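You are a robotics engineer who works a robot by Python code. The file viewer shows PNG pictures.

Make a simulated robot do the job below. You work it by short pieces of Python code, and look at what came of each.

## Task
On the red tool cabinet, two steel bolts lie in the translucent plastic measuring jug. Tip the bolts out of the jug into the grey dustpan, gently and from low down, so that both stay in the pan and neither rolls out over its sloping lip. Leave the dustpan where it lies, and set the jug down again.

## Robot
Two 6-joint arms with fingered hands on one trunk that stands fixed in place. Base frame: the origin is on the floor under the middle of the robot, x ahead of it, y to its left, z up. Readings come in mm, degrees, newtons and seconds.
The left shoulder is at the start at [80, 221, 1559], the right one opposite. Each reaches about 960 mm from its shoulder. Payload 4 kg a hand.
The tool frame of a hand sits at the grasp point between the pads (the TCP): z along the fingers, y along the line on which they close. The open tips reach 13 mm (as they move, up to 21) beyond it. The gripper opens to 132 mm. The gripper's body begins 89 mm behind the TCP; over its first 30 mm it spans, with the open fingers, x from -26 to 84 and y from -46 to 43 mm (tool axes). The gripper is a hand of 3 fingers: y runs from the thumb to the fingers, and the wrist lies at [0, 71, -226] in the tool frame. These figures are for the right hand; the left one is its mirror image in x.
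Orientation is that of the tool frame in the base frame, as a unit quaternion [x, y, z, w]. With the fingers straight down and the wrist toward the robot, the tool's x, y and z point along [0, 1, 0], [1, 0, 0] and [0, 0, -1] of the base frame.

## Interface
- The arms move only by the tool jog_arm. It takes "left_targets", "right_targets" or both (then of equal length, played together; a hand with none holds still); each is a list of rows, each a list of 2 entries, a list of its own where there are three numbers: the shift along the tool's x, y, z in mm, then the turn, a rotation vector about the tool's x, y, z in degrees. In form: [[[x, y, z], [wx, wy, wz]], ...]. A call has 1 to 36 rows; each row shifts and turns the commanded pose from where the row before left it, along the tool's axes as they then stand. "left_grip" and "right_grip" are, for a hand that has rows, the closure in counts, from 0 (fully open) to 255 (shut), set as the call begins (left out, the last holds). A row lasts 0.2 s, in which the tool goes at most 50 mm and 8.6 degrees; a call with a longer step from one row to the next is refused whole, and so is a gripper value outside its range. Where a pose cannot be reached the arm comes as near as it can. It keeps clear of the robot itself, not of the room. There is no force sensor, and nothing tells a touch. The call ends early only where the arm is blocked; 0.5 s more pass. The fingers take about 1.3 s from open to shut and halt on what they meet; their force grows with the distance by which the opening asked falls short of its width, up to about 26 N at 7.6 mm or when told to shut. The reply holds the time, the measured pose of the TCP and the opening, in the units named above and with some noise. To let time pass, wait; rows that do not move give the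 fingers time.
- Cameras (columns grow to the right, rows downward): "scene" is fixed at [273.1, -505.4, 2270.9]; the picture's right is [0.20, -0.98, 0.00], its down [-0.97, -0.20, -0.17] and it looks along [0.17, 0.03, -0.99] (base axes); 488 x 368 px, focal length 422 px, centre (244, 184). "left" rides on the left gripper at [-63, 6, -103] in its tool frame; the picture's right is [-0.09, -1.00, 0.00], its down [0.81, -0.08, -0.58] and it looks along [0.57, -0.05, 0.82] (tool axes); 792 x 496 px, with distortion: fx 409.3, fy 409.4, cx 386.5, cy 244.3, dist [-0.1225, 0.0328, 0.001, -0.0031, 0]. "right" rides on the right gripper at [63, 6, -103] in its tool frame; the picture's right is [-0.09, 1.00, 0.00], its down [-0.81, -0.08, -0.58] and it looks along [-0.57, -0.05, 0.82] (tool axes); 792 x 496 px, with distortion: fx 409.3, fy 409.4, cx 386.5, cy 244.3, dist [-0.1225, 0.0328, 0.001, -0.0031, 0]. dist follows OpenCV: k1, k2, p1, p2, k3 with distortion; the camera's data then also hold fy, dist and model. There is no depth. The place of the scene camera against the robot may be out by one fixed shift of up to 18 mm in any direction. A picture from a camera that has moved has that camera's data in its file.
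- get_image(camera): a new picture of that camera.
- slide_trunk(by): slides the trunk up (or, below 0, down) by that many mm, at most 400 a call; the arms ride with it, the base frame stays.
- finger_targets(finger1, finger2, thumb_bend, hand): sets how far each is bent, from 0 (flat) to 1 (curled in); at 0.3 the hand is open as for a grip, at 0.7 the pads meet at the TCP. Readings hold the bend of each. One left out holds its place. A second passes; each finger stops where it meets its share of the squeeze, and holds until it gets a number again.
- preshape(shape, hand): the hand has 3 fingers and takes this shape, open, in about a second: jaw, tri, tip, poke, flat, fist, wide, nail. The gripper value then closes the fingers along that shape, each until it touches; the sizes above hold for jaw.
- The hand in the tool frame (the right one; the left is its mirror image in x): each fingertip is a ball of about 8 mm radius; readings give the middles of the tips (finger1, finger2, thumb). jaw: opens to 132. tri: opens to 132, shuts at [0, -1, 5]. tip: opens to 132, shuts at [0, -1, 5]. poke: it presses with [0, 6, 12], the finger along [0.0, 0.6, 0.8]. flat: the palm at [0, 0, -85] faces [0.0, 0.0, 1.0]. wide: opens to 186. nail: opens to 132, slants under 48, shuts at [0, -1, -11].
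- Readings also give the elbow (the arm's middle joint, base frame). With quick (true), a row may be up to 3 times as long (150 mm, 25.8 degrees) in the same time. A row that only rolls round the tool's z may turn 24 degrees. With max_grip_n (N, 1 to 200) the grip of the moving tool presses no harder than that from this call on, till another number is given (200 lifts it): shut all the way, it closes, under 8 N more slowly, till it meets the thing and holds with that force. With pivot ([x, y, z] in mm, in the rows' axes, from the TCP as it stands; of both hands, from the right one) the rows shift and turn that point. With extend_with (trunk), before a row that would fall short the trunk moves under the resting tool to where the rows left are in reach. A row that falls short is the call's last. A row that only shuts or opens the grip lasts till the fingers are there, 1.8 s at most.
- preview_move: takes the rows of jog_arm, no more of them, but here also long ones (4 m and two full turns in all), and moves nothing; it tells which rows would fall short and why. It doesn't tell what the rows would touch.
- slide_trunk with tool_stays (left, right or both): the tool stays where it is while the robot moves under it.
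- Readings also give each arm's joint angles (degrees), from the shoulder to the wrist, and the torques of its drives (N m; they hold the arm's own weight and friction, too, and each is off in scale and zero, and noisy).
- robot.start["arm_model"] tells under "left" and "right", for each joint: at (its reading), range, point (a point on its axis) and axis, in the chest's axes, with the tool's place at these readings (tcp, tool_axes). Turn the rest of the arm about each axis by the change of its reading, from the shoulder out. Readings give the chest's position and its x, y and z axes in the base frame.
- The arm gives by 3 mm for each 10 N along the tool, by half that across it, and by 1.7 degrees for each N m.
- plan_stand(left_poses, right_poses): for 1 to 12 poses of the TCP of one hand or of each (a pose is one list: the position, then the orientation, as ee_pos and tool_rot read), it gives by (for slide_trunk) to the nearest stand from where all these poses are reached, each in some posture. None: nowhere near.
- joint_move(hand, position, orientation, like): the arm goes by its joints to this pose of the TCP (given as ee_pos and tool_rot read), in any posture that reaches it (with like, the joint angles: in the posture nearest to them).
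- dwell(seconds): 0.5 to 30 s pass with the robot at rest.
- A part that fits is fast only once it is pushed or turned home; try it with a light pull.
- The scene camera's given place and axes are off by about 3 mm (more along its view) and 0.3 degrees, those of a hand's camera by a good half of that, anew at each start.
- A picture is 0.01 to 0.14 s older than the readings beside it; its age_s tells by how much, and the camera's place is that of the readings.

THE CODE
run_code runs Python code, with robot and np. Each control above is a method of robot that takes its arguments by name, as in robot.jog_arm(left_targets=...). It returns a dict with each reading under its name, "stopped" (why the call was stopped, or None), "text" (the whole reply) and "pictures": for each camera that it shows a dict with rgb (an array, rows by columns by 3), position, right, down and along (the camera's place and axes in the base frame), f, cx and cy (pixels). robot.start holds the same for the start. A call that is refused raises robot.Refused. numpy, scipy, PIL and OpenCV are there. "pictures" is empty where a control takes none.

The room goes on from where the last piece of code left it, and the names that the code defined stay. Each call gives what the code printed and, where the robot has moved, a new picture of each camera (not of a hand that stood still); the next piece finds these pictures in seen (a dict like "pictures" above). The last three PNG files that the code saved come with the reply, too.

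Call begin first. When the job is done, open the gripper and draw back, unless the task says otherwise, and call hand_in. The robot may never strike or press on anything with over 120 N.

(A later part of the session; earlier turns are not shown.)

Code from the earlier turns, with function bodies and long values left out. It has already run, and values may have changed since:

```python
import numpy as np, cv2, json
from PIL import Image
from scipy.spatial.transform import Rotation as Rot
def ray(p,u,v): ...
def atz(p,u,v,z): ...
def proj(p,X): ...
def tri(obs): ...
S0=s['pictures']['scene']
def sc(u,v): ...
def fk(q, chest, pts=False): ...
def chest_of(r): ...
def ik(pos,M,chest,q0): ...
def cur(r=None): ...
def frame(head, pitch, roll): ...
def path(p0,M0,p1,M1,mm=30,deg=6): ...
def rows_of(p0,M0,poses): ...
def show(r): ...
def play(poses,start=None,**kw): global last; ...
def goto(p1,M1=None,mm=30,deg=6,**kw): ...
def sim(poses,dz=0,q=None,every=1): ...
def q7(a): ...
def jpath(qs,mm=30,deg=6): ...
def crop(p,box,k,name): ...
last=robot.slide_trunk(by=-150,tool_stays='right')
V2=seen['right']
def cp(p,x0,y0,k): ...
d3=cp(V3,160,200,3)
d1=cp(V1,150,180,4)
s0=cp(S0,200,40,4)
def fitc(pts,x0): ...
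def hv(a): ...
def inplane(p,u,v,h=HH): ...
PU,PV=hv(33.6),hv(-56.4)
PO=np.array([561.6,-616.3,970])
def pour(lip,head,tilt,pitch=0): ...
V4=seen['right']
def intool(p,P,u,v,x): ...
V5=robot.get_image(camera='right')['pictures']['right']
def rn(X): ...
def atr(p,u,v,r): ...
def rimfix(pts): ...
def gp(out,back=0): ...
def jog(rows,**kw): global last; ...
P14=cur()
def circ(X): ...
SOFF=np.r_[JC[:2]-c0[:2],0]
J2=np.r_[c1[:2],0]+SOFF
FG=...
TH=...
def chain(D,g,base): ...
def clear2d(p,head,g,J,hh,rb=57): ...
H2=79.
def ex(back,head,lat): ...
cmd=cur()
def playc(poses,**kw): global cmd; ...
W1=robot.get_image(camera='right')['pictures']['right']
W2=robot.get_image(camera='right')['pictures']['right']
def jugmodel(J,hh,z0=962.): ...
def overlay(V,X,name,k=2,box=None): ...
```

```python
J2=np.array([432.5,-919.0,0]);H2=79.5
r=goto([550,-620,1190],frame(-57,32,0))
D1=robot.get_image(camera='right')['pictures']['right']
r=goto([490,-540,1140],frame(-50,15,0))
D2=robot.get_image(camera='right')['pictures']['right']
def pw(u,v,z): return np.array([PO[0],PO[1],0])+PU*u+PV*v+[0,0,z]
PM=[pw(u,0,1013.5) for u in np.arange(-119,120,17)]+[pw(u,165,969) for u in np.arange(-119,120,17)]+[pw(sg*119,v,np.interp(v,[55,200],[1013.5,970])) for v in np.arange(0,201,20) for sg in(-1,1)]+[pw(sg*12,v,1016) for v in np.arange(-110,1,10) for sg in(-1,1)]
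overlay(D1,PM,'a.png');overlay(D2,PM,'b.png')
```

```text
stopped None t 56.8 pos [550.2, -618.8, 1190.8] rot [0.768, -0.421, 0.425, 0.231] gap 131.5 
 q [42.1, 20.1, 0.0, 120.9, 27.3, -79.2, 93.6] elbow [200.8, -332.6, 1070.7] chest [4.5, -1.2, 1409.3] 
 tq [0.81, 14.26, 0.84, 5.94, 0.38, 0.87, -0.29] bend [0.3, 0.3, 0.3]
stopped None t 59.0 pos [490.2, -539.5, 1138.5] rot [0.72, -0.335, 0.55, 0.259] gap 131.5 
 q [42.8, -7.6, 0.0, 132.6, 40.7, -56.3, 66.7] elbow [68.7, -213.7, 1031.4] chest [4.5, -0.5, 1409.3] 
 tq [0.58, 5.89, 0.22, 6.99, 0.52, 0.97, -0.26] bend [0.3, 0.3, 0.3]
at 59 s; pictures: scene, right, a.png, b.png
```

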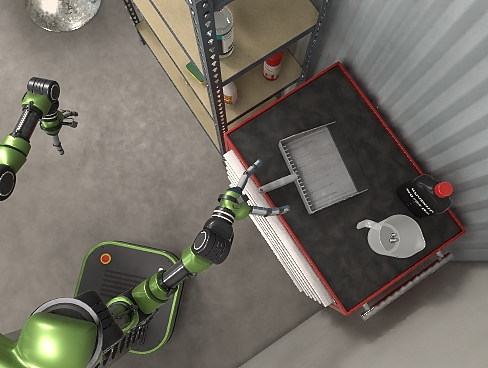

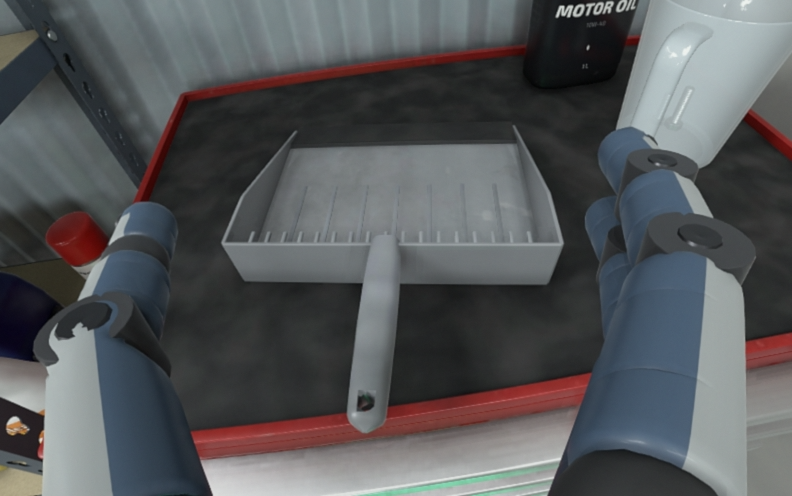

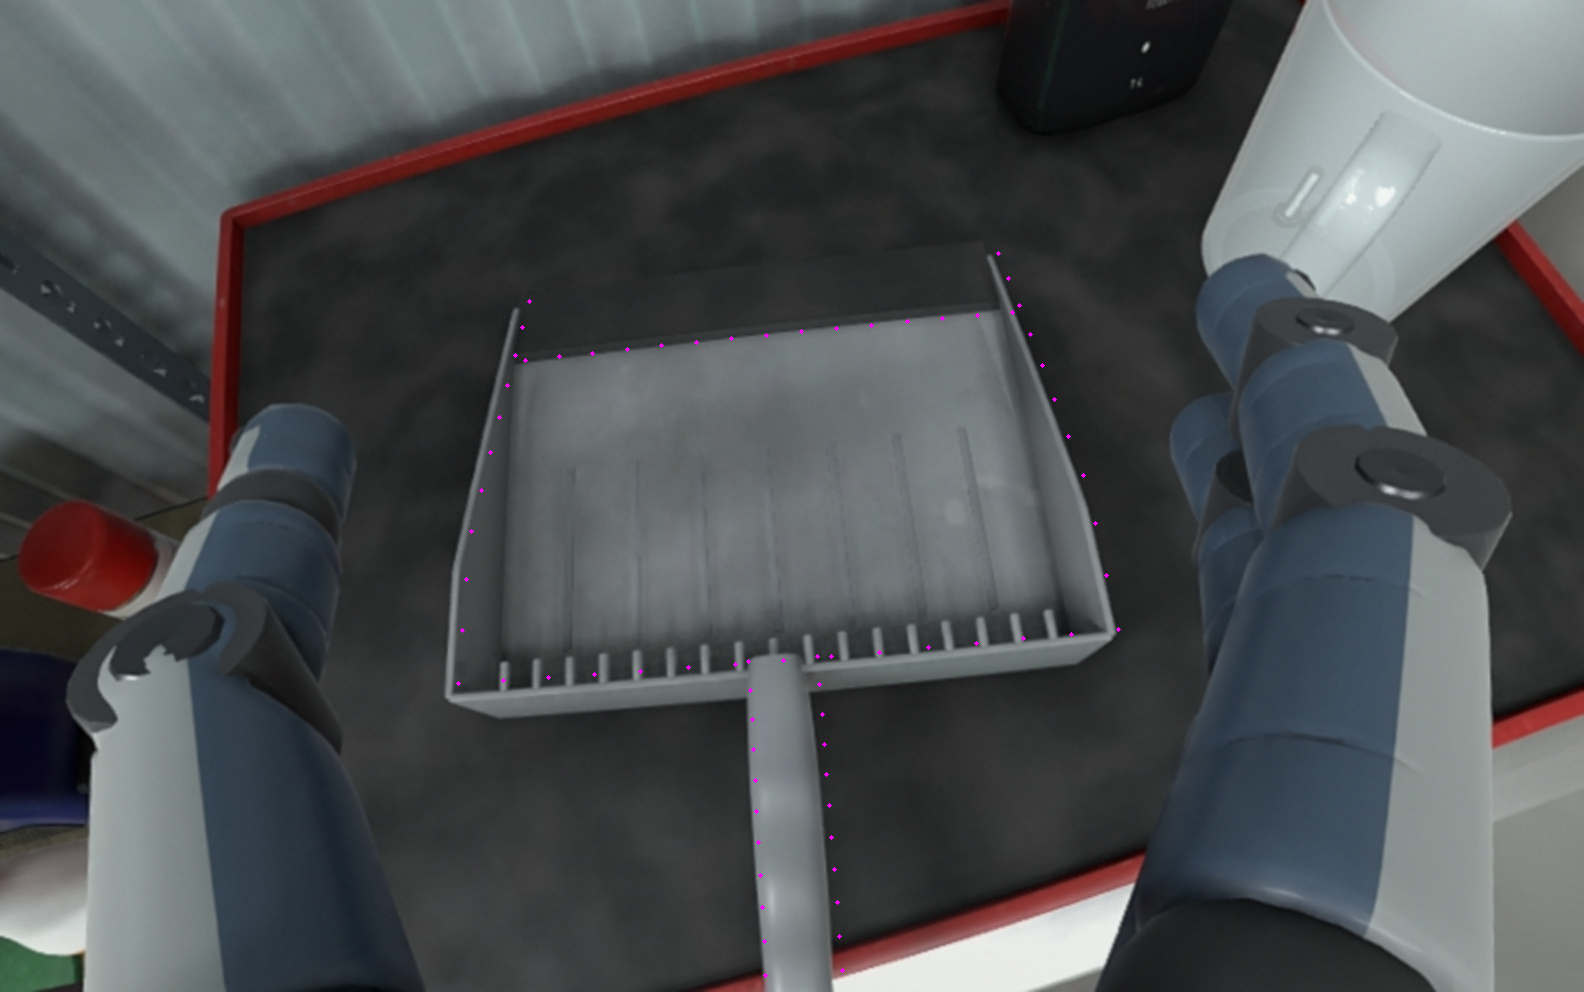

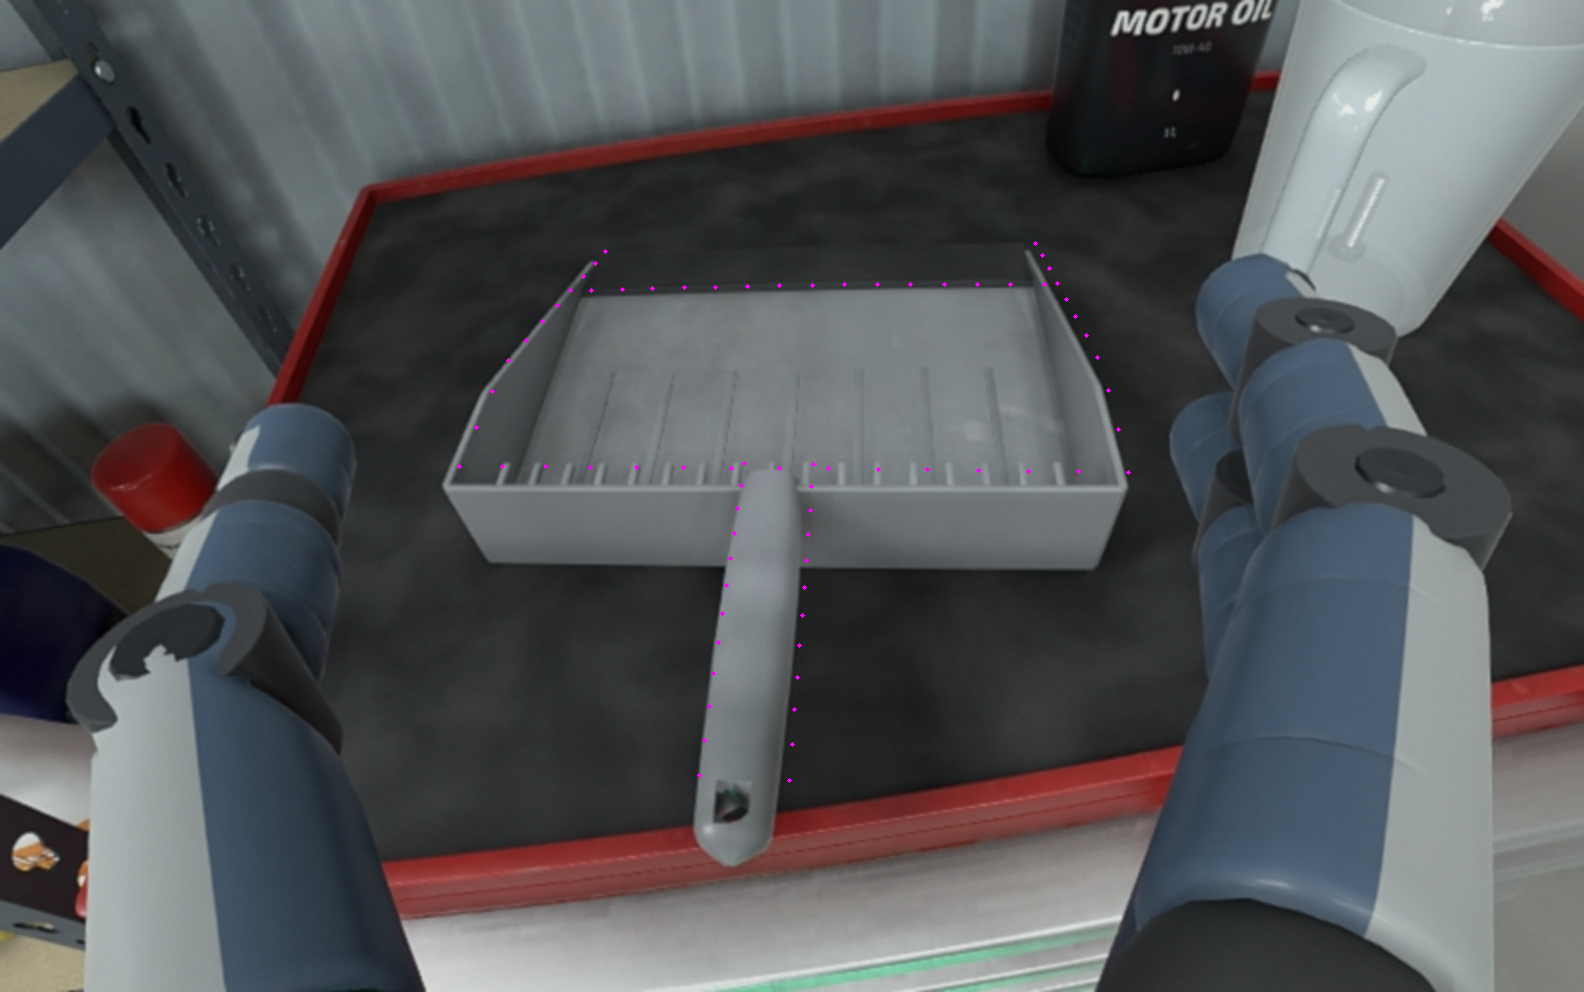

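```python
e1=cp(D1,0,0,2);e2=cp(D2,0,0,2)
def pf(X): return np.array([(X-PO)@PU,(X-PO)@PV,X[2]])
for n,o in dict(
 backR=[d3(1087,534),d1(745,695),e1(1113,634),e2(1125,488)],
 backL=[e1(448,696),e2(446,486)],
 botR=[d3(1055,608),d1(786,770),e1(1078,661),e2(1097,568)],
 botL=[e1(500,716),e2(490,561)],
 tipR=[d3(752,68),d1(803,70),(V2,309,302),(V5,380,322),e1(990,257),e2(1028,251)],
 tipL=[d3(63,302),e1(516,310),e2(592,263),(V4,63,221)],
 spot=[d3(800,436),d1(624,497),e1(956,513),e2(974,431)],
 rib=[d3(780,310),d1(677,355),(V5,454,430),e1(963,429),e2(989,369)],
 ribL=[d3(190,523),e1(574,468),e2(613,372)],
 grey=[d3(782,137),d1(783,160),(V5,411,351),e1(998,311),e2(1035,288)],
 tooth=[d3(981,530),d1(643,650),e1(1049,612),e2(1058,464)],
 hroot=[d3(573,728),d1(175,690),e1(772,657),e2(770,471)],
 ).items():
    X,e=tri(o);print(n,pf(X),e)
o,d=ray(*e2(732,802));print('hole',[pf(atz(*e2(732,802),z)) for z in (1010,1020,1030)],[pf(atz(*s0(244,599),z)+SOFF) for z in (1010,1030)])
```

```text
backR [-119.14   -1.56 1008.49] [1.77 0.88 1.03 1.11]
backL [ 126.71   -2.88 1005.09] [0.02 0.02]
botR [-119.41   -2.23  960.57] [1.54 0.76 1.3  0.79]
botL [125.75  -4.28 957.6 ] [0.35 0.35]
tipR [-116.3   200.07  965.77] [2.64 1.13 1.81 0.61 1.25 0.85]
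tipL [126.69 197.73 964.33] [2.97 1.57 1.2  2.29]
spot [-77.03  65.94 965.08] [1.71 0.88 0.82 1.31]
rib [-87.26 106.44 964.61] [2.42 1.22 0.57 1.09 1.37]
ribL [ 93.94 107.36 961.41] [2.25 0.5  1.75]
grey [-113.87  166.4   967.22] [2.01 2.37 0.63 1.25 1.92]
tooth [ -97.5     8.68 1008.78] [1.74 0.88 1.02 1.07]
hroot [   2.75    1.69 1010.44] [2.35 0.32 1.32 0.87]
hole [array([   3.3 , -114.68, 1010.  ]), array([   1.64, -117.92, 1020.  ]), array([  -0.02, -121.16, 1030.  ])] [array([   1.54, -115.33, 1010.  ]), array([  -1.15, -117.28, 1030.  ])]
at 59 s; pictures: none, as the robot has not moved
```

```python
PO=PO+PU*3.5-PV*2
ZB=961.5
def Rz(a): return Rot.from_euler('z',a,degrees=True).as_matrix()
def Ry(a): return Rot.from_euler('y',a,degrees=True).as_matrix()
JP=[]
for z in np.linspace(0,145,15):
    for a in np.arange(-180,180,8.):
        r_=50+9.5*z/145+13*np.clip(1-abs(a)/38,0,1)**1.3*np.clip((z-95)/50,0,1)**1.5
        JP.append([r_*np.cos(np.radians(a)),r_*np.sin(np.radians(a)),z,0])
for r_,z in [(70,133),(91,127),(97,114),(96,80),(95,30)]:
    for n in (-6,6): JP.append([-r_,n,z,6])
JP=np.array(JP);LIPJ=np.array([72.5,0,145.])
def handpts(g):
    f=chain(FG,g,(25,-90));t=chain(TH,g,(-30,-90))
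    H=[[x,a[0],a[1],a[2]+1] for a in f for x in(-12,12)]+[[0,a[0],a[1],a[2]+2] for a in t]
    H+=[[x,y,z,0] for x in(-28,0,28) for y in(-46,0,43) for z in(-89,-119)]
    cam=[[84,y,z,0] for y in(-15,27) for z in(-89,-125)]
    neck=[[0,y,z,44] for y,z in [(0,-125),(15,-155),(40,-190),(71,-226)]]
    return np.array(H+cam+neck,float)
def env_clear(W,rad):
    # W world pts; returns least distance to pan parts / cabinet
    u=(W-PO)@PU;v=(W-PO)@PV;z=W[:,2]
    def box(u0,u1,v0,v1,top):
        return np.sqrt(np.maximum(np.maximum(u0-u,u-u1),0)**2+np.maximum(np.maximum(v0-v,v-v1),0)**2+np.maximum(z-top,0)**2)-rad
    top=np.interp(v,[55,200],[1010,967])
    d=dict(back=box(-123,123,-2,13,1010),left=box(119,124,0,200,top),right=box(-124,-119,0,200,top),handle=box(-13,13,-130,5,1019),floor=z-965-rad)
    return {k:float(x.min()) for k,x in d.items()}
def grasp(delta,phi,gz,depth=3,J=J2,hh=H2):
    M=frame(hh-90-delta,phi,180);p=J+[0,0,gz]+hv(hh-90-delta)*depth
    K=Rz(hh+180);o=J+[0,0,ZB]
    return p,M,(K.T@(p-o),K.T@M)
def pourpose(rel,u,v,z,a,t):
    K=Rz(a)@Ry(t);o=pw(u,v,z)-K@LIPJ
    return o+K@rel[0],K@rel[1],o,K
HP=handpts(108)
def pourclear(rel,u,v,z,a,t):
    p,M,o,K=pourpose(rel,u,v,z,a,t)
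    return env_clear(JP[:,:3]@K.T+o,JP[:,3]),env_clear(HP[:,:3]@M.T+p,HP[:,3])
for delta in (15,25,35):
  for a in (213,200):
    for (u,v) in [(0,80),(-20,80),(20,80),(-10,90)]:
        p,M,rel=grasp(delta,25,1020)
        out=[]
        for t in (70,80,90,95,100,105,110,120,130):
            for z in np.arange(972,1100,2.):
                cj,ch=pourclear(rel,u,v,z,a,t)
                if min(cj.values())>=6.9 and min(ch.values())>=8:break
            out.append(int(z-965))
        print(delta,a,u,v,out)
```

```text
15 213 0 80 [69, 47, 35, 29, 23, 19, 13, 13, 13]
15 213 -20 80 [75, 49, 35, 29, 23, 19, 13, 9, 7]
15 213 20 80 [75, 61, 45, 37, 27, 19, 13, 13, 17]
15 213 -10 90 [69, 45, 23, 17, 13, 9, 9, 7, 7]
15 200 0 80 [61, 39, 17, 13, 9, 7, 9, 13, 17]
15 200 -20 80 [65, 41, 17, 13, 13, 13, 11, 13, 13]
15 200 20 80 [69, 57, 41, 33, 23, 11, 7, 7, 13]
15 200 -10 90 [61, 37, 13, 7, 9, 9, 11, 13, 17]
25 213 0 80 [69, 47, 31, 25, 19, 15, 9, 7, 7]
25 213 -20 80 [75, 49, 31, 25, 19, 15, 9, 7, 7]
25 213 20 80 [77, 63, 47, 37, 27, 15, 9, 7, 7]
25 213 -10 90 [69, 45, 23, 15, 11, 7, 7, 7, 7]
25 200 0 80 [61, 39, 17, 7, 7, 7, 7, 7, 11]
25 200 -20 80 [65, 41, 15, 7, 7, 7, 7, 7, 11]
25 200 20 80 [73, 57, 41, 33, 25, 15, 7, 7, 11]
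25 200 -10 90 [61, 37, 13, 7, 7, 7, 7, 7, 7]
35 213 0 80 [69, 47, 27, 19, 13, 9, 7, 7, 7]
35 213 -20 80 [75, 49, 27, 19, 13, 9, 7, 7, 7]
35 213 20 80 [75, 61, 43, 35, 25, 9, 7, 7, 7]
35 213 -10 90 [69, 45, 23, 11, 7, 7, 7, 7, 7]
35 200 0 80 [61, 39, 17, 7, 7, 7, 7, 7, 11]
35 200 -20 80 [65, 41, 15, 7, 7, 7, 7, 7, 11]
35 200 20 80 [73, 57, 41, 33, 25, 15, 7, 7, 11]
35 200 -10 90 [61, 37, 13, 7, 7, 7, 7, 7, 7]
at 59 s; pictures: none, as the robot has not moved
```

```python
GZ=1017
pg,Mg,rel=grasp(25,25,GZ)
pe,Me,_=grasp(3,25,GZ)
ppre=pe-Me[:,2]*100
def lipz(t): return np.interp(t,[0,30,50,70,80,90,97,130],[1190,1150,1100,1045,1018,992,977,977])
for dz in (0,-80):
    print('dz',dz)
    q=sim([(ppre,Me),(pe,Me),(pg,Mg),(pg+[0,0,90],Mg)],dz=dz,q=q7([70,20,80,0,-30,-90]))
    q=sim([pourpose(rel,-5,82,lipz(t),200,t)[:2] for t in (0,15,30,50,70,90,100,110,120,130)],dz=dz,q=q)
```

```text
dz 0
0 [ 347. -899. 1059.] q [  81.   31.   73.   37.  -41. -145.] err 0.0 elb [ 114. -445. 1108.] wr [ 165. -782. 1155.]
1 [ 435. -920. 1017.] q [  73.   39.   53.   39.  -26. -148.] err 0.0 elb [ 155. -475. 1141.] wr [ 253. -803. 1112.]
2 [ 435. -921. 1017.] q [ 66.  31.  66. -25. -28. -81.] err 0.0 elb [ 171. -429. 1109.] wr [ 310. -744. 1112.]
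3 [ 435. -921. 1107.] q [ 66.  33.  77. -17. -41. -89.] err 0.0 elb [ 175. -439. 1117.] wr [ 310. -744. 1202.]
0 [ 672. -662. 1100.] q [  20.   68.   12.  -64. -109.    3.] err 26.5 elb [ 419. -343. 1303.] wr [ 730. -454. 1205.]
1 [ 692. -655. 1102.] q [  20.   70.   12.  -53. -105.   10.] err 13.7 elb [ 422. -347. 1319.] wr [ 736. -463. 1237.]
2 [ 706. -650. 1108.] q [  21.   65.   29.  -43. -105.   10.] err 0.0 elb [ 410. -350. 1284.] wr [ 730. -476. 1266.]
3 [ 713. -647. 1097.] q [  24.   53.   53.  -29. -103.   10.] err 0.0 elb [ 373. -354. 1215.] wr [ 682. -493. 1274.]
4 [ 707. -649. 1081.] q [ 29.  43.  69. -14. -96.  14.] err 0.0 elb [ 328. -357. 1161.] wr [ 619. -516. 1255.]
5 [ 690. -656. 1063.] q [ 34.  33.  79.   3. -84.  16.] err 0.0 elb [ 275. -355. 1117.] wr [ 547. -542. 1214.]
6 [ 677. -660. 1063.] q [ 38.  29.  83.  12. -78.  15.] err 0.0 elb [ 249. -353. 1100.] wr [ 511. -555. 1194.]
7 [ 662. -666. 1075.] q [ 41.  26.  87.  22. -73.  14.] err 0.0 elb [ 227. -350. 1088.] wr [ 476. -568. 1183.]
8 [ 645. -672. 1083.] q [ 45.  23.  89.  32. -68.  11.] err 0.0 elb [ 207. -346. 1078.] wr [ 443. -580. 1166.]
9 [ 627. -679. 1089.] q [ 48.  20.  89.  44. -63.   7.] err 0.0 elb [ 189. -341. 1069.] wr [ 414. -591. 1143.]
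dz -80
0 [ 347. -899. 1059.] q [  81.   34.   81.   31.  -51. -136.] err 0.0 elb [ 116. -461. 1041.] wr [ 165. -782. 1155.]
1 [ 435. -920. 1017.] q [  73.   39.   65.   27.  -37. -135.] err 0.0 elb [ 156. -477. 1063.] wr [ 253. -803. 1112.]
2 [ 435. -921. 1017.] q [ 66.  33.  76. -18. -40. -89.] err 0.0 elb [ 174. -437. 1036.] wr [ 310. -744. 1112.]
3 [ 435. -921. 1107.] q [ 66.  38.  84. -15. -52. -94.] err 0.0 elb [ 184. -459. 1057.] wr [ 310. -744. 1202.]
0 [ 672. -662. 1100.] q [  20.   74.   12.  -67. -114.   -3.] err 11.9 elb [ 428. -346. 1261.] wr [ 747. -460. 1199.]
1 [ 692. -655. 1102.] q [  20.   77.   12.  -54. -110.    5.] err 1.9 elb [ 430. -350. 1279.] wr [ 750. -467. 1233.]
2 [ 706. -650. 1108.] q [  21.   66.   39.  -46. -113.    1.] err 0.0 elb [ 413. -352. 1214.] wr [ 730. -476. 1266.]
3 [ 713. -647. 1097.] q [  24.   57.   58.  -31. -111.    5.] err 0.0 elb [ 386. -359. 1160.] wr [ 682. -493. 1274.]
4 [ 707. -649. 1081.] q [  29.   48.   74.  -14. -105.   12.] err 0.0 elb [ 346. -367. 1107.] wr [ 619. -516. 1255.]
5 [ 690. -656. 1063.] q [ 34.  38.  85.   3. -95.  16.] err 0.0 elb [ 294. -369. 1057.] wr [ 547. -542. 1214.]
6 [ 677. -660. 1063.] q [ 38.  34.  90.  12. -89.  17.] err 0.0 elb [ 268. -368. 1038.] wr [ 511. -555. 1194.]
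7 [ 662. -666. 1075.] q [ 41.  30.  94.  21. -84.  18.] err 0.0 elb [ 246. -367. 1025.] wr [ 476. -568. 1183.]
8 [ 645. -672. 1083.] q [ 45.  27.  96.  30. -78.  17.] err 0.0 elb [ 224. -364. 1012.] wr [ 443. -580. 1166.]
9 [ 627. -679. 1089.] q [ 48.  24.  97.  40. -72.  15.] err 0.0 elb [ 204. -358. 1001.] wr [ 414. -591. 1143.]
at 59 s; pictures: none, as the robot has not moved
```

```python
ch=chest_of(last)
phi_=ppre+[-10,10,110]
qa,e=ik(phi_,Me,ch,q7([81,31,73,37,-41,-145]));print(qa,e)
q0=np.array(last['right_joint angles'])
qs=[q0,q7([55,5,130,20,-55,40]),q7([68,20,115,15,-55,-60]),qa]
ps=jpath(qs,mm=35,deg=7.5);print(len(ps))
HO=handpts(132)
for i,(p,M) in enumerate(ps):
    W=HO[:,:3]@M.T+p
    if i%3==0 or i==len(ps)-1: print(i,p.round(),'minz',(W[:,2]-HO[:,3]).min().round(),'jug dxy',(np.hypot(*(W-J2)[:,:2].T)-HO[:,3]).min().round(),'maxx',W[:,0].max().round())
print(atz(S0,242,367,0),atz(S0,325,309,0),atz(S0,487,261,0))
print(robot.preview_move(right_targets=rows_of(*cur(),ps)[:36])['text'])
```

```text
[  82.16   34.39    0.     86.53   29.96  -55.68 -133.67] 1.514528540201591e-12
30
0 [ 478. -567. 1158.] minz 1137.0 jug dxy 294.0 maxx 540.0
3 [ 445. -639. 1216.] minz 1166.0 jug dxy 240.0 maxx 511.0
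6 [ 403. -696. 1277.] minz 1198.0 jug dxy 217.0 maxx 467.0
9 [ 407. -714. 1304.] minz 1204.0 jug dxy 189.0 maxx 459.0
12 [ 414. -727. 1321.] minz 1210.0 jug dxy 158.0 maxx 451.0
15 [ 422. -741. 1327.] minz 1217.0 jug dxy 129.0 maxx 441.0
18 [ 426. -756. 1320.] minz 1211.0 jug dxy 99.0 maxx 439.0
21 [ 424. -784. 1294.] minz 1190.0 jug dxy 66.0 maxx 448.0
24 [ 406. -825. 1245.] minz 1163.0 jug dxy 41.0 maxx 434.0
27 [ 370. -864. 1198.] minz 1140.0 jug dxy 71.0 maxx 399.0
29 [ 337. -889. 1169.] minz 1131.0 jug dxy 107.0 maxx 364.0
[-266.32 -605.2     0.  ] [  98.91 -970.91    0.  ] [  513.03 -1771.01     0.  ]
every row is in reach
right fingertips at the last pose, as now bent (base frame): [[354.0, -818.0, 1156.0], [364.0, -821.0, 1178.0], [324.0, -964.0, 1167.0]]
at 59 s; pictures: scene
```

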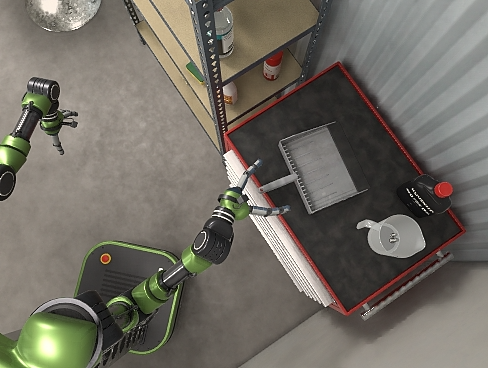

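```python
r=play(ps)
r=goto(phi_,Me)
r=goto(ppre,Me,mm=15)
X1=robot.get_image(camera='right')['pictures']['right']
overlay(X1,jugmodel(J2,H2),'a.png')
```

```text
stopped None t 66.3 pos [338.4, -889.6, 1169.8] rot [0.097, 0.838, -0.061, 0.534] gap 131.5 
 q [82.5, 34.8, 0.0, 86.4, 30.6, -56.2, -134.1] elbow [111.2, -464.0, 1124.7] chest [2.9, -1.7, 1409.2] 
 tq [-0.6, 19.06, 0.26, 7.42, 0.48, 0.73, 0.1] bend [0.3, 0.3, 0.3]
stopped None t 67.2 pos [337.5, -889.6, 1170.2] rot [0.098, 0.838, -0.067, 0.533] gap 131.5 
 q [82.5, 34.2, 0.0, 87.1, 30.2, -55.7, -133.8] elbow [113.1, -460.6, 1122.4] chest [2.9, -1.7, 1409.2] 
 tq [0.21, 18.76, 0.29, 7.17, 0.55, 0.79, 0.1] bend [0.3, 0.3, 0.3]
stopped None t 69.2 pos [346.6, -897.0, 1057.0] rot [0.1, 0.837, -0.059, 0.535] gap 131.5 
 q [81.8, 30.7, 0.0, 73.5, 38.1, -41.7, -145.3] elbow [114.1, -445.5, 1107.2] chest [2.9, -1.8, 1409.2] 
 tq [0.06, 18.17, 0.27, 7.62, 0.59, 0.81, 0.09] bend [0.3, 0.3, 0.3]
at 69 s; pictures: scene, right, a.png
```

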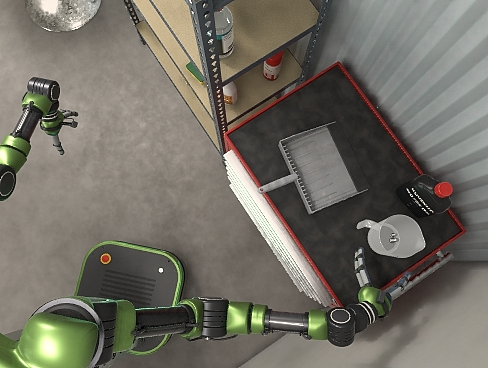

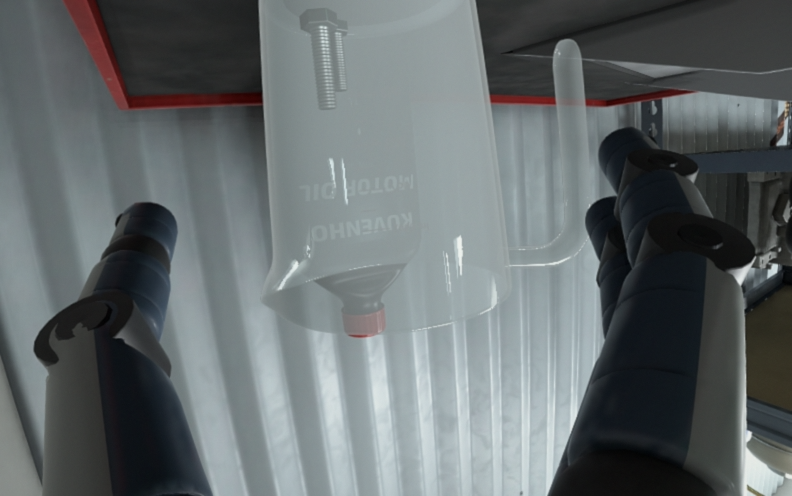

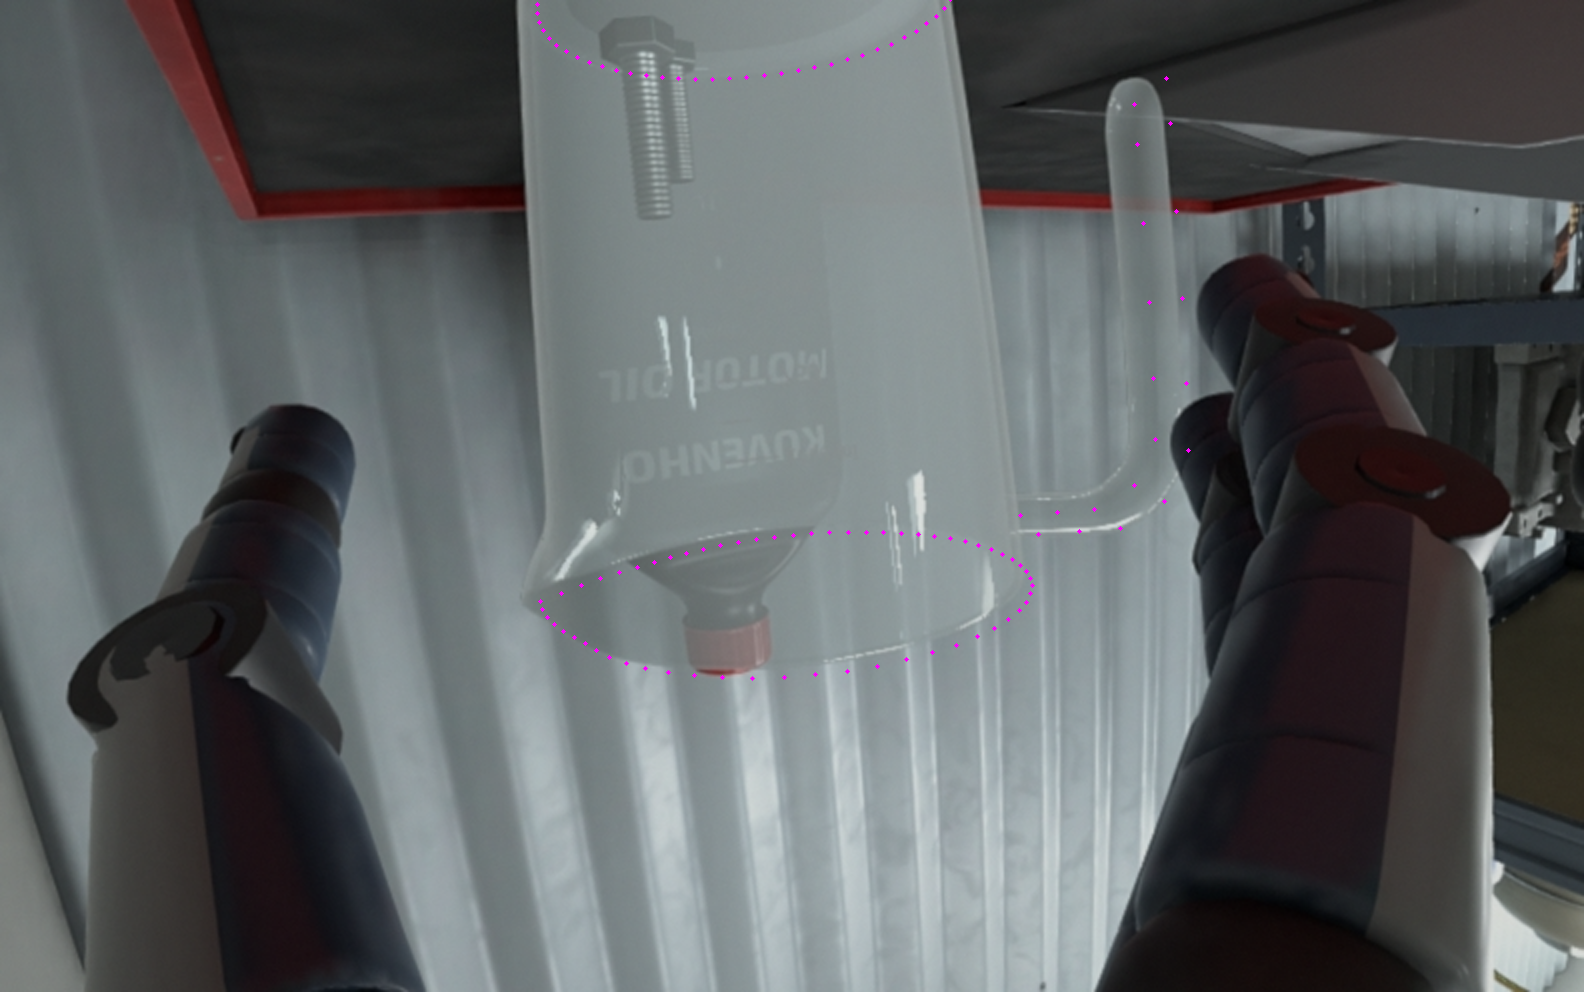

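```python
J3=J2+hv(256.5)*2.5
pg,Mg,rel=grasp(25,25,GZ,J=J3)
pe,Me,_=grasp(3,25,GZ,J=J3)
r=goto(pe-Me[:,2]*95,Me,right_grip=10)
r=goto(pe-Me[:,2]*35,Me,mm=10)
X2=robot.get_image(camera='right')['pictures']['right']
overlay(X2,jugmodel(J3,H2),'a.png');print(r['right_fingertips'],pe-Me[:,2]*35)
```

```text
stopped None t 70.0 pos [350.9, -903.5, 1056.9] rot [0.099, 0.838, -0.065, 0.533] gap 130.0 
 q [81.3, 31.5, 0.0, 72.3, 37.7, -40.8, -145.7] elbow [113.8, -445.2, 1111.5] chest [3.0, -1.8, 1409.2] 
 tq [-0.17, 18.83, 0.41, 7.98, 0.48, 0.67, 0.17] bend [0.33, 0.33, 0.31]
stopped None t 71.7 pos [404.6, -913.4, 1030.8] rot [0.099, 0.838, -0.063, 0.533] gap 127.6 
 q [76.3, 35.1, 0.0, 61.9, 37.2, -32.5, -146.2] elbow [137.2, -462.2, 1126.6] chest [3.3, -1.9, 1409.2] 
 tq [-0.24, 20.46, 0.27, 7.79, 0.45, 0.83, 0.14] bend [0.32, 0.32, 0.31]
[[11.7, 71.2, 6.9], [-11.6, 71.4, 6.2], [-0.4, -71.6, 4.4]] [ 403.99 -914.73 1031.79]
at 72 s; pictures: scene, right, a.png
```

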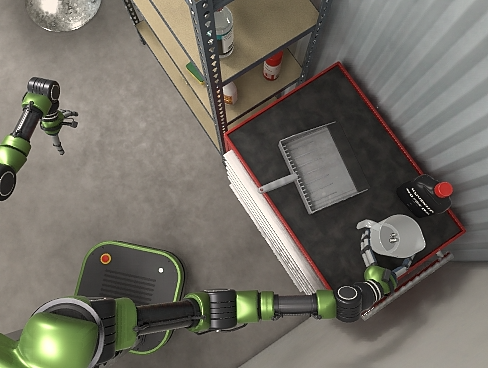

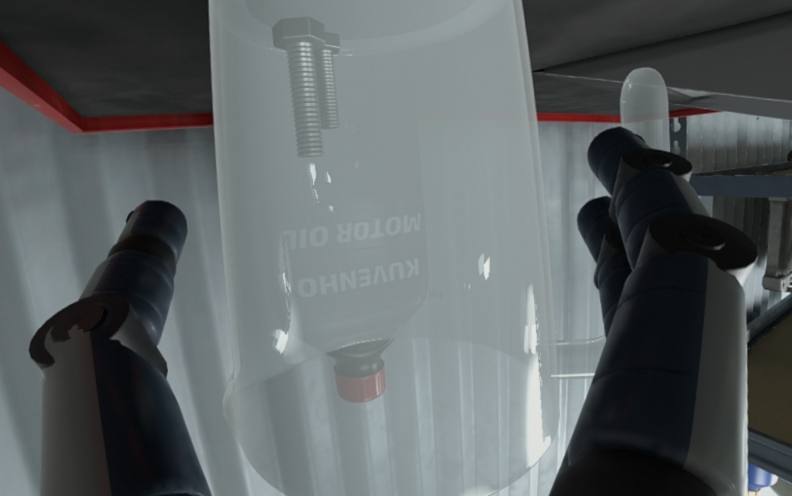

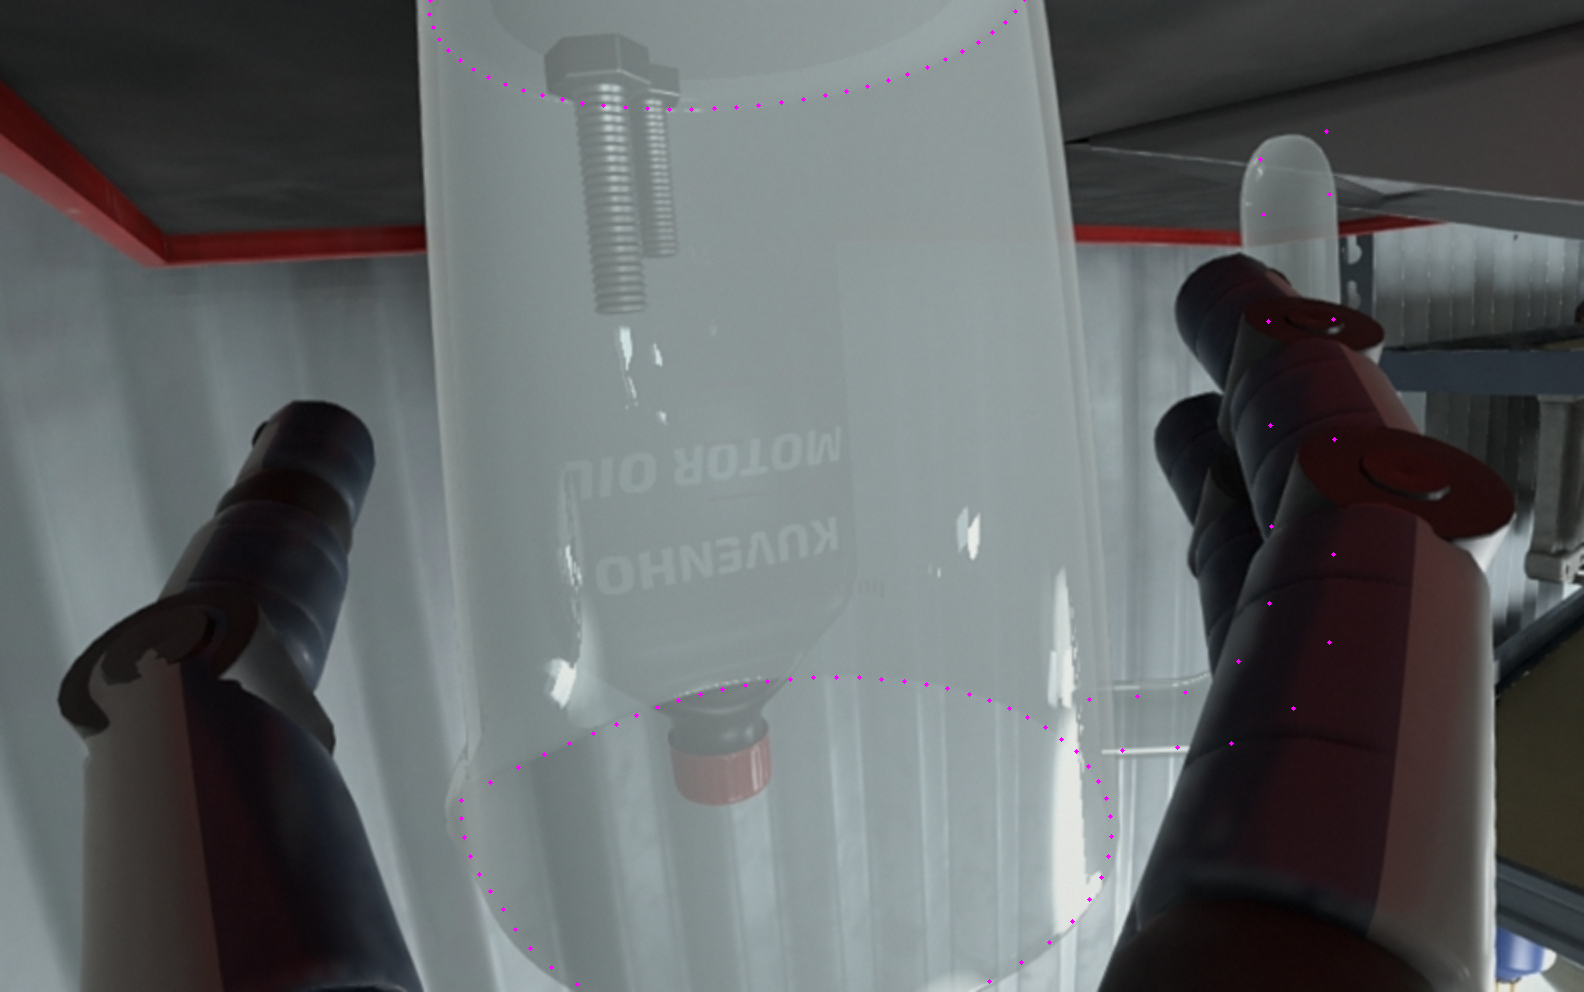

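```python
r=goto(pe,Me,mm=7)
X3=robot.get_image(camera='right')['pictures']['right']
overlay(X3,jugmodel(J3,H2),'a.png')
S=robot.get_image(camera='scene')['pictures']['scene']
crop(S,(320,190,470,320),7,'b.png')
```

```text
stopped None t 73.2 pos [434.9, -921.5, 1017.7] rot [0.099, 0.837, -0.062, 0.535] gap 127.6 
 q [73.8, 38.7, 0.0, 53.2, 39.5, -27.0, -148.5] elbow [151.6, -474.5, 1140.8] chest [3.4, -2.0, 1409.2] 
 tq [-0.55, 21.04, 0.1, 7.48, 0.47, 0.75, 0.16] bend [0.32, 0.32, 0.31]
at 73 s; pictures: scene, right, a.png, b.png
```

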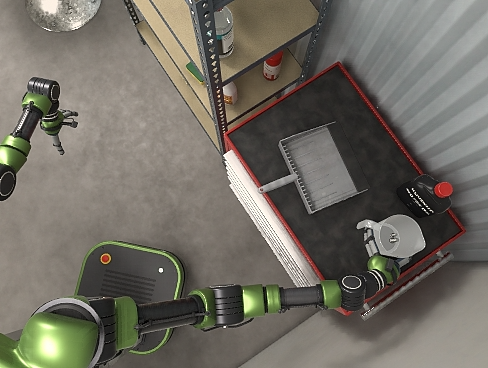

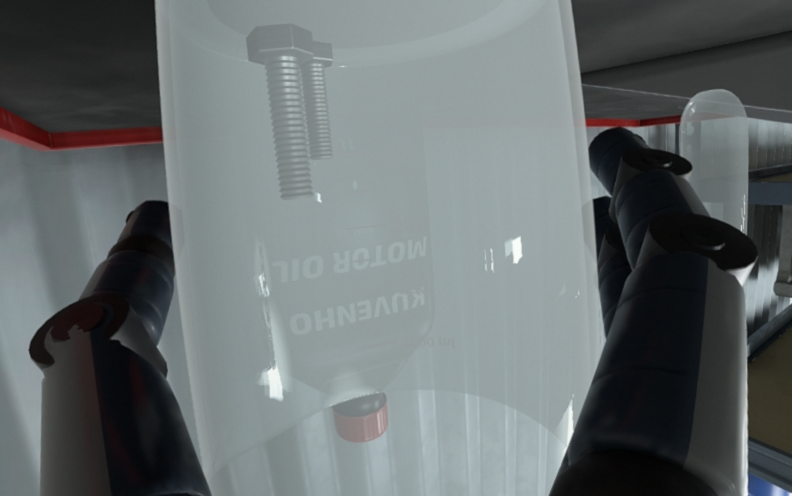

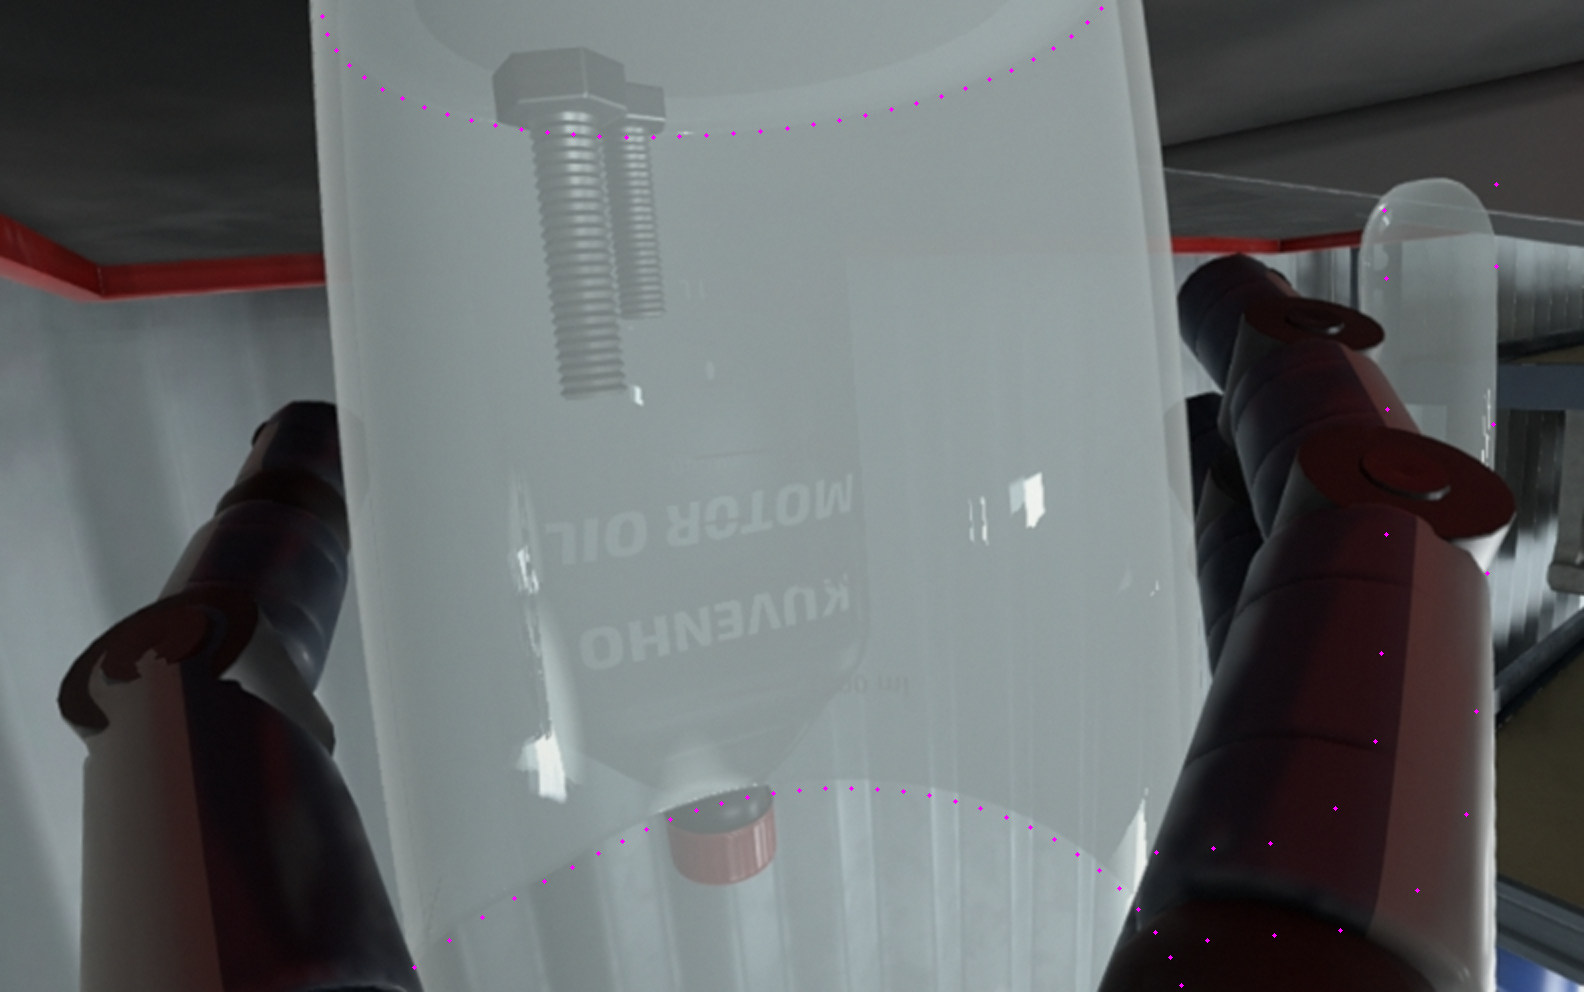

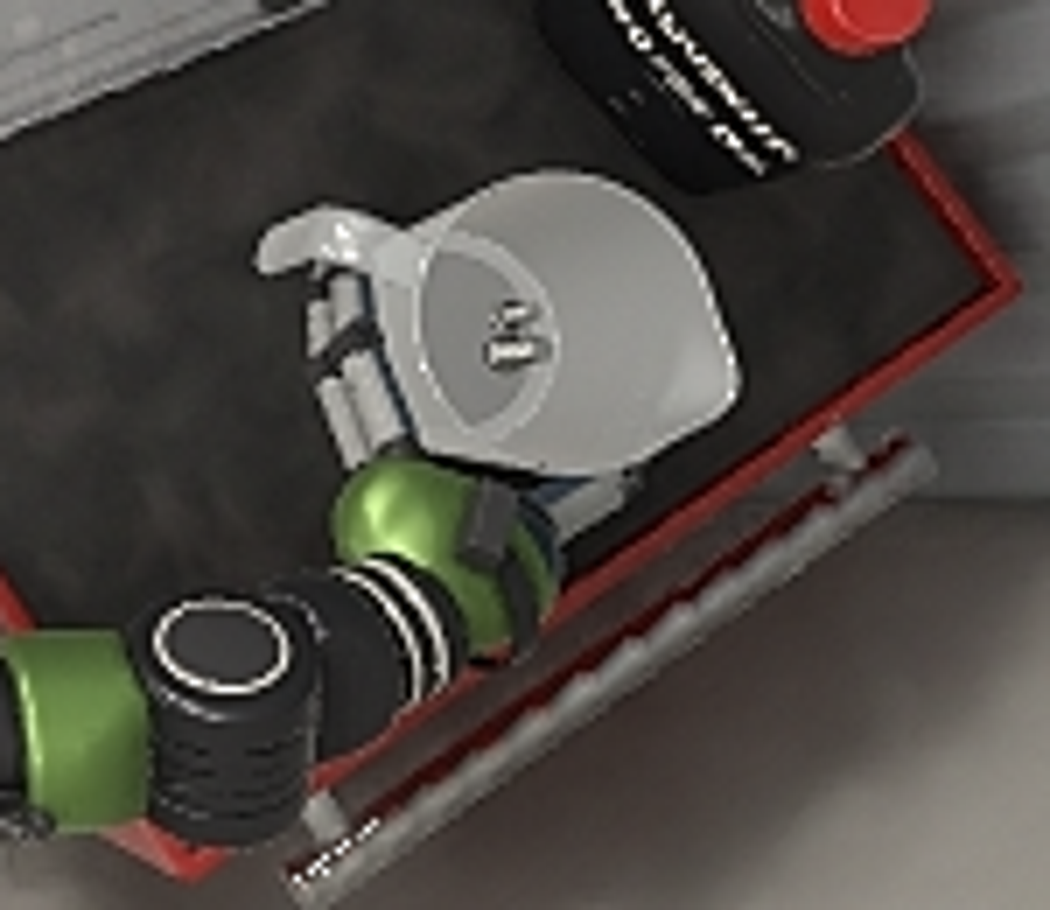

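```python
r=play([grasp(d,25,GZ,J=J3)[:2] for d in np.linspace(4,25,18)])
X4=robot.get_image(camera='right')['pictures']['right']
overlay(X4,jugmodel(J3,H2),'a.png');print(pg,np.degrees(Rot.from_matrix(Mg.T@cur()[1]).as_rotvec()))
```

```text
stopped None t 77.1 pos [433.9, -925.4, 1018.1] rot [0.256, 0.803, -0.165, 0.511] gap 127.6 
 q [66.7, 31.5, 0.0, 65.6, -23.5, -28.3, -81.9] elbow [170.0, -430.3, 1111.1] chest [4.2, -3.3, 1410.3] 
 tq [-0.69, 18.73, 0.26, 7.72, 0.01, 0.8, 0.15] bend [0.32, 0.31, 0.31]
[ 434.36 -923.17 1017.  ] [ 0.07 -0.   -0.18]
at 77 s; pictures: scene, right, a.png
```

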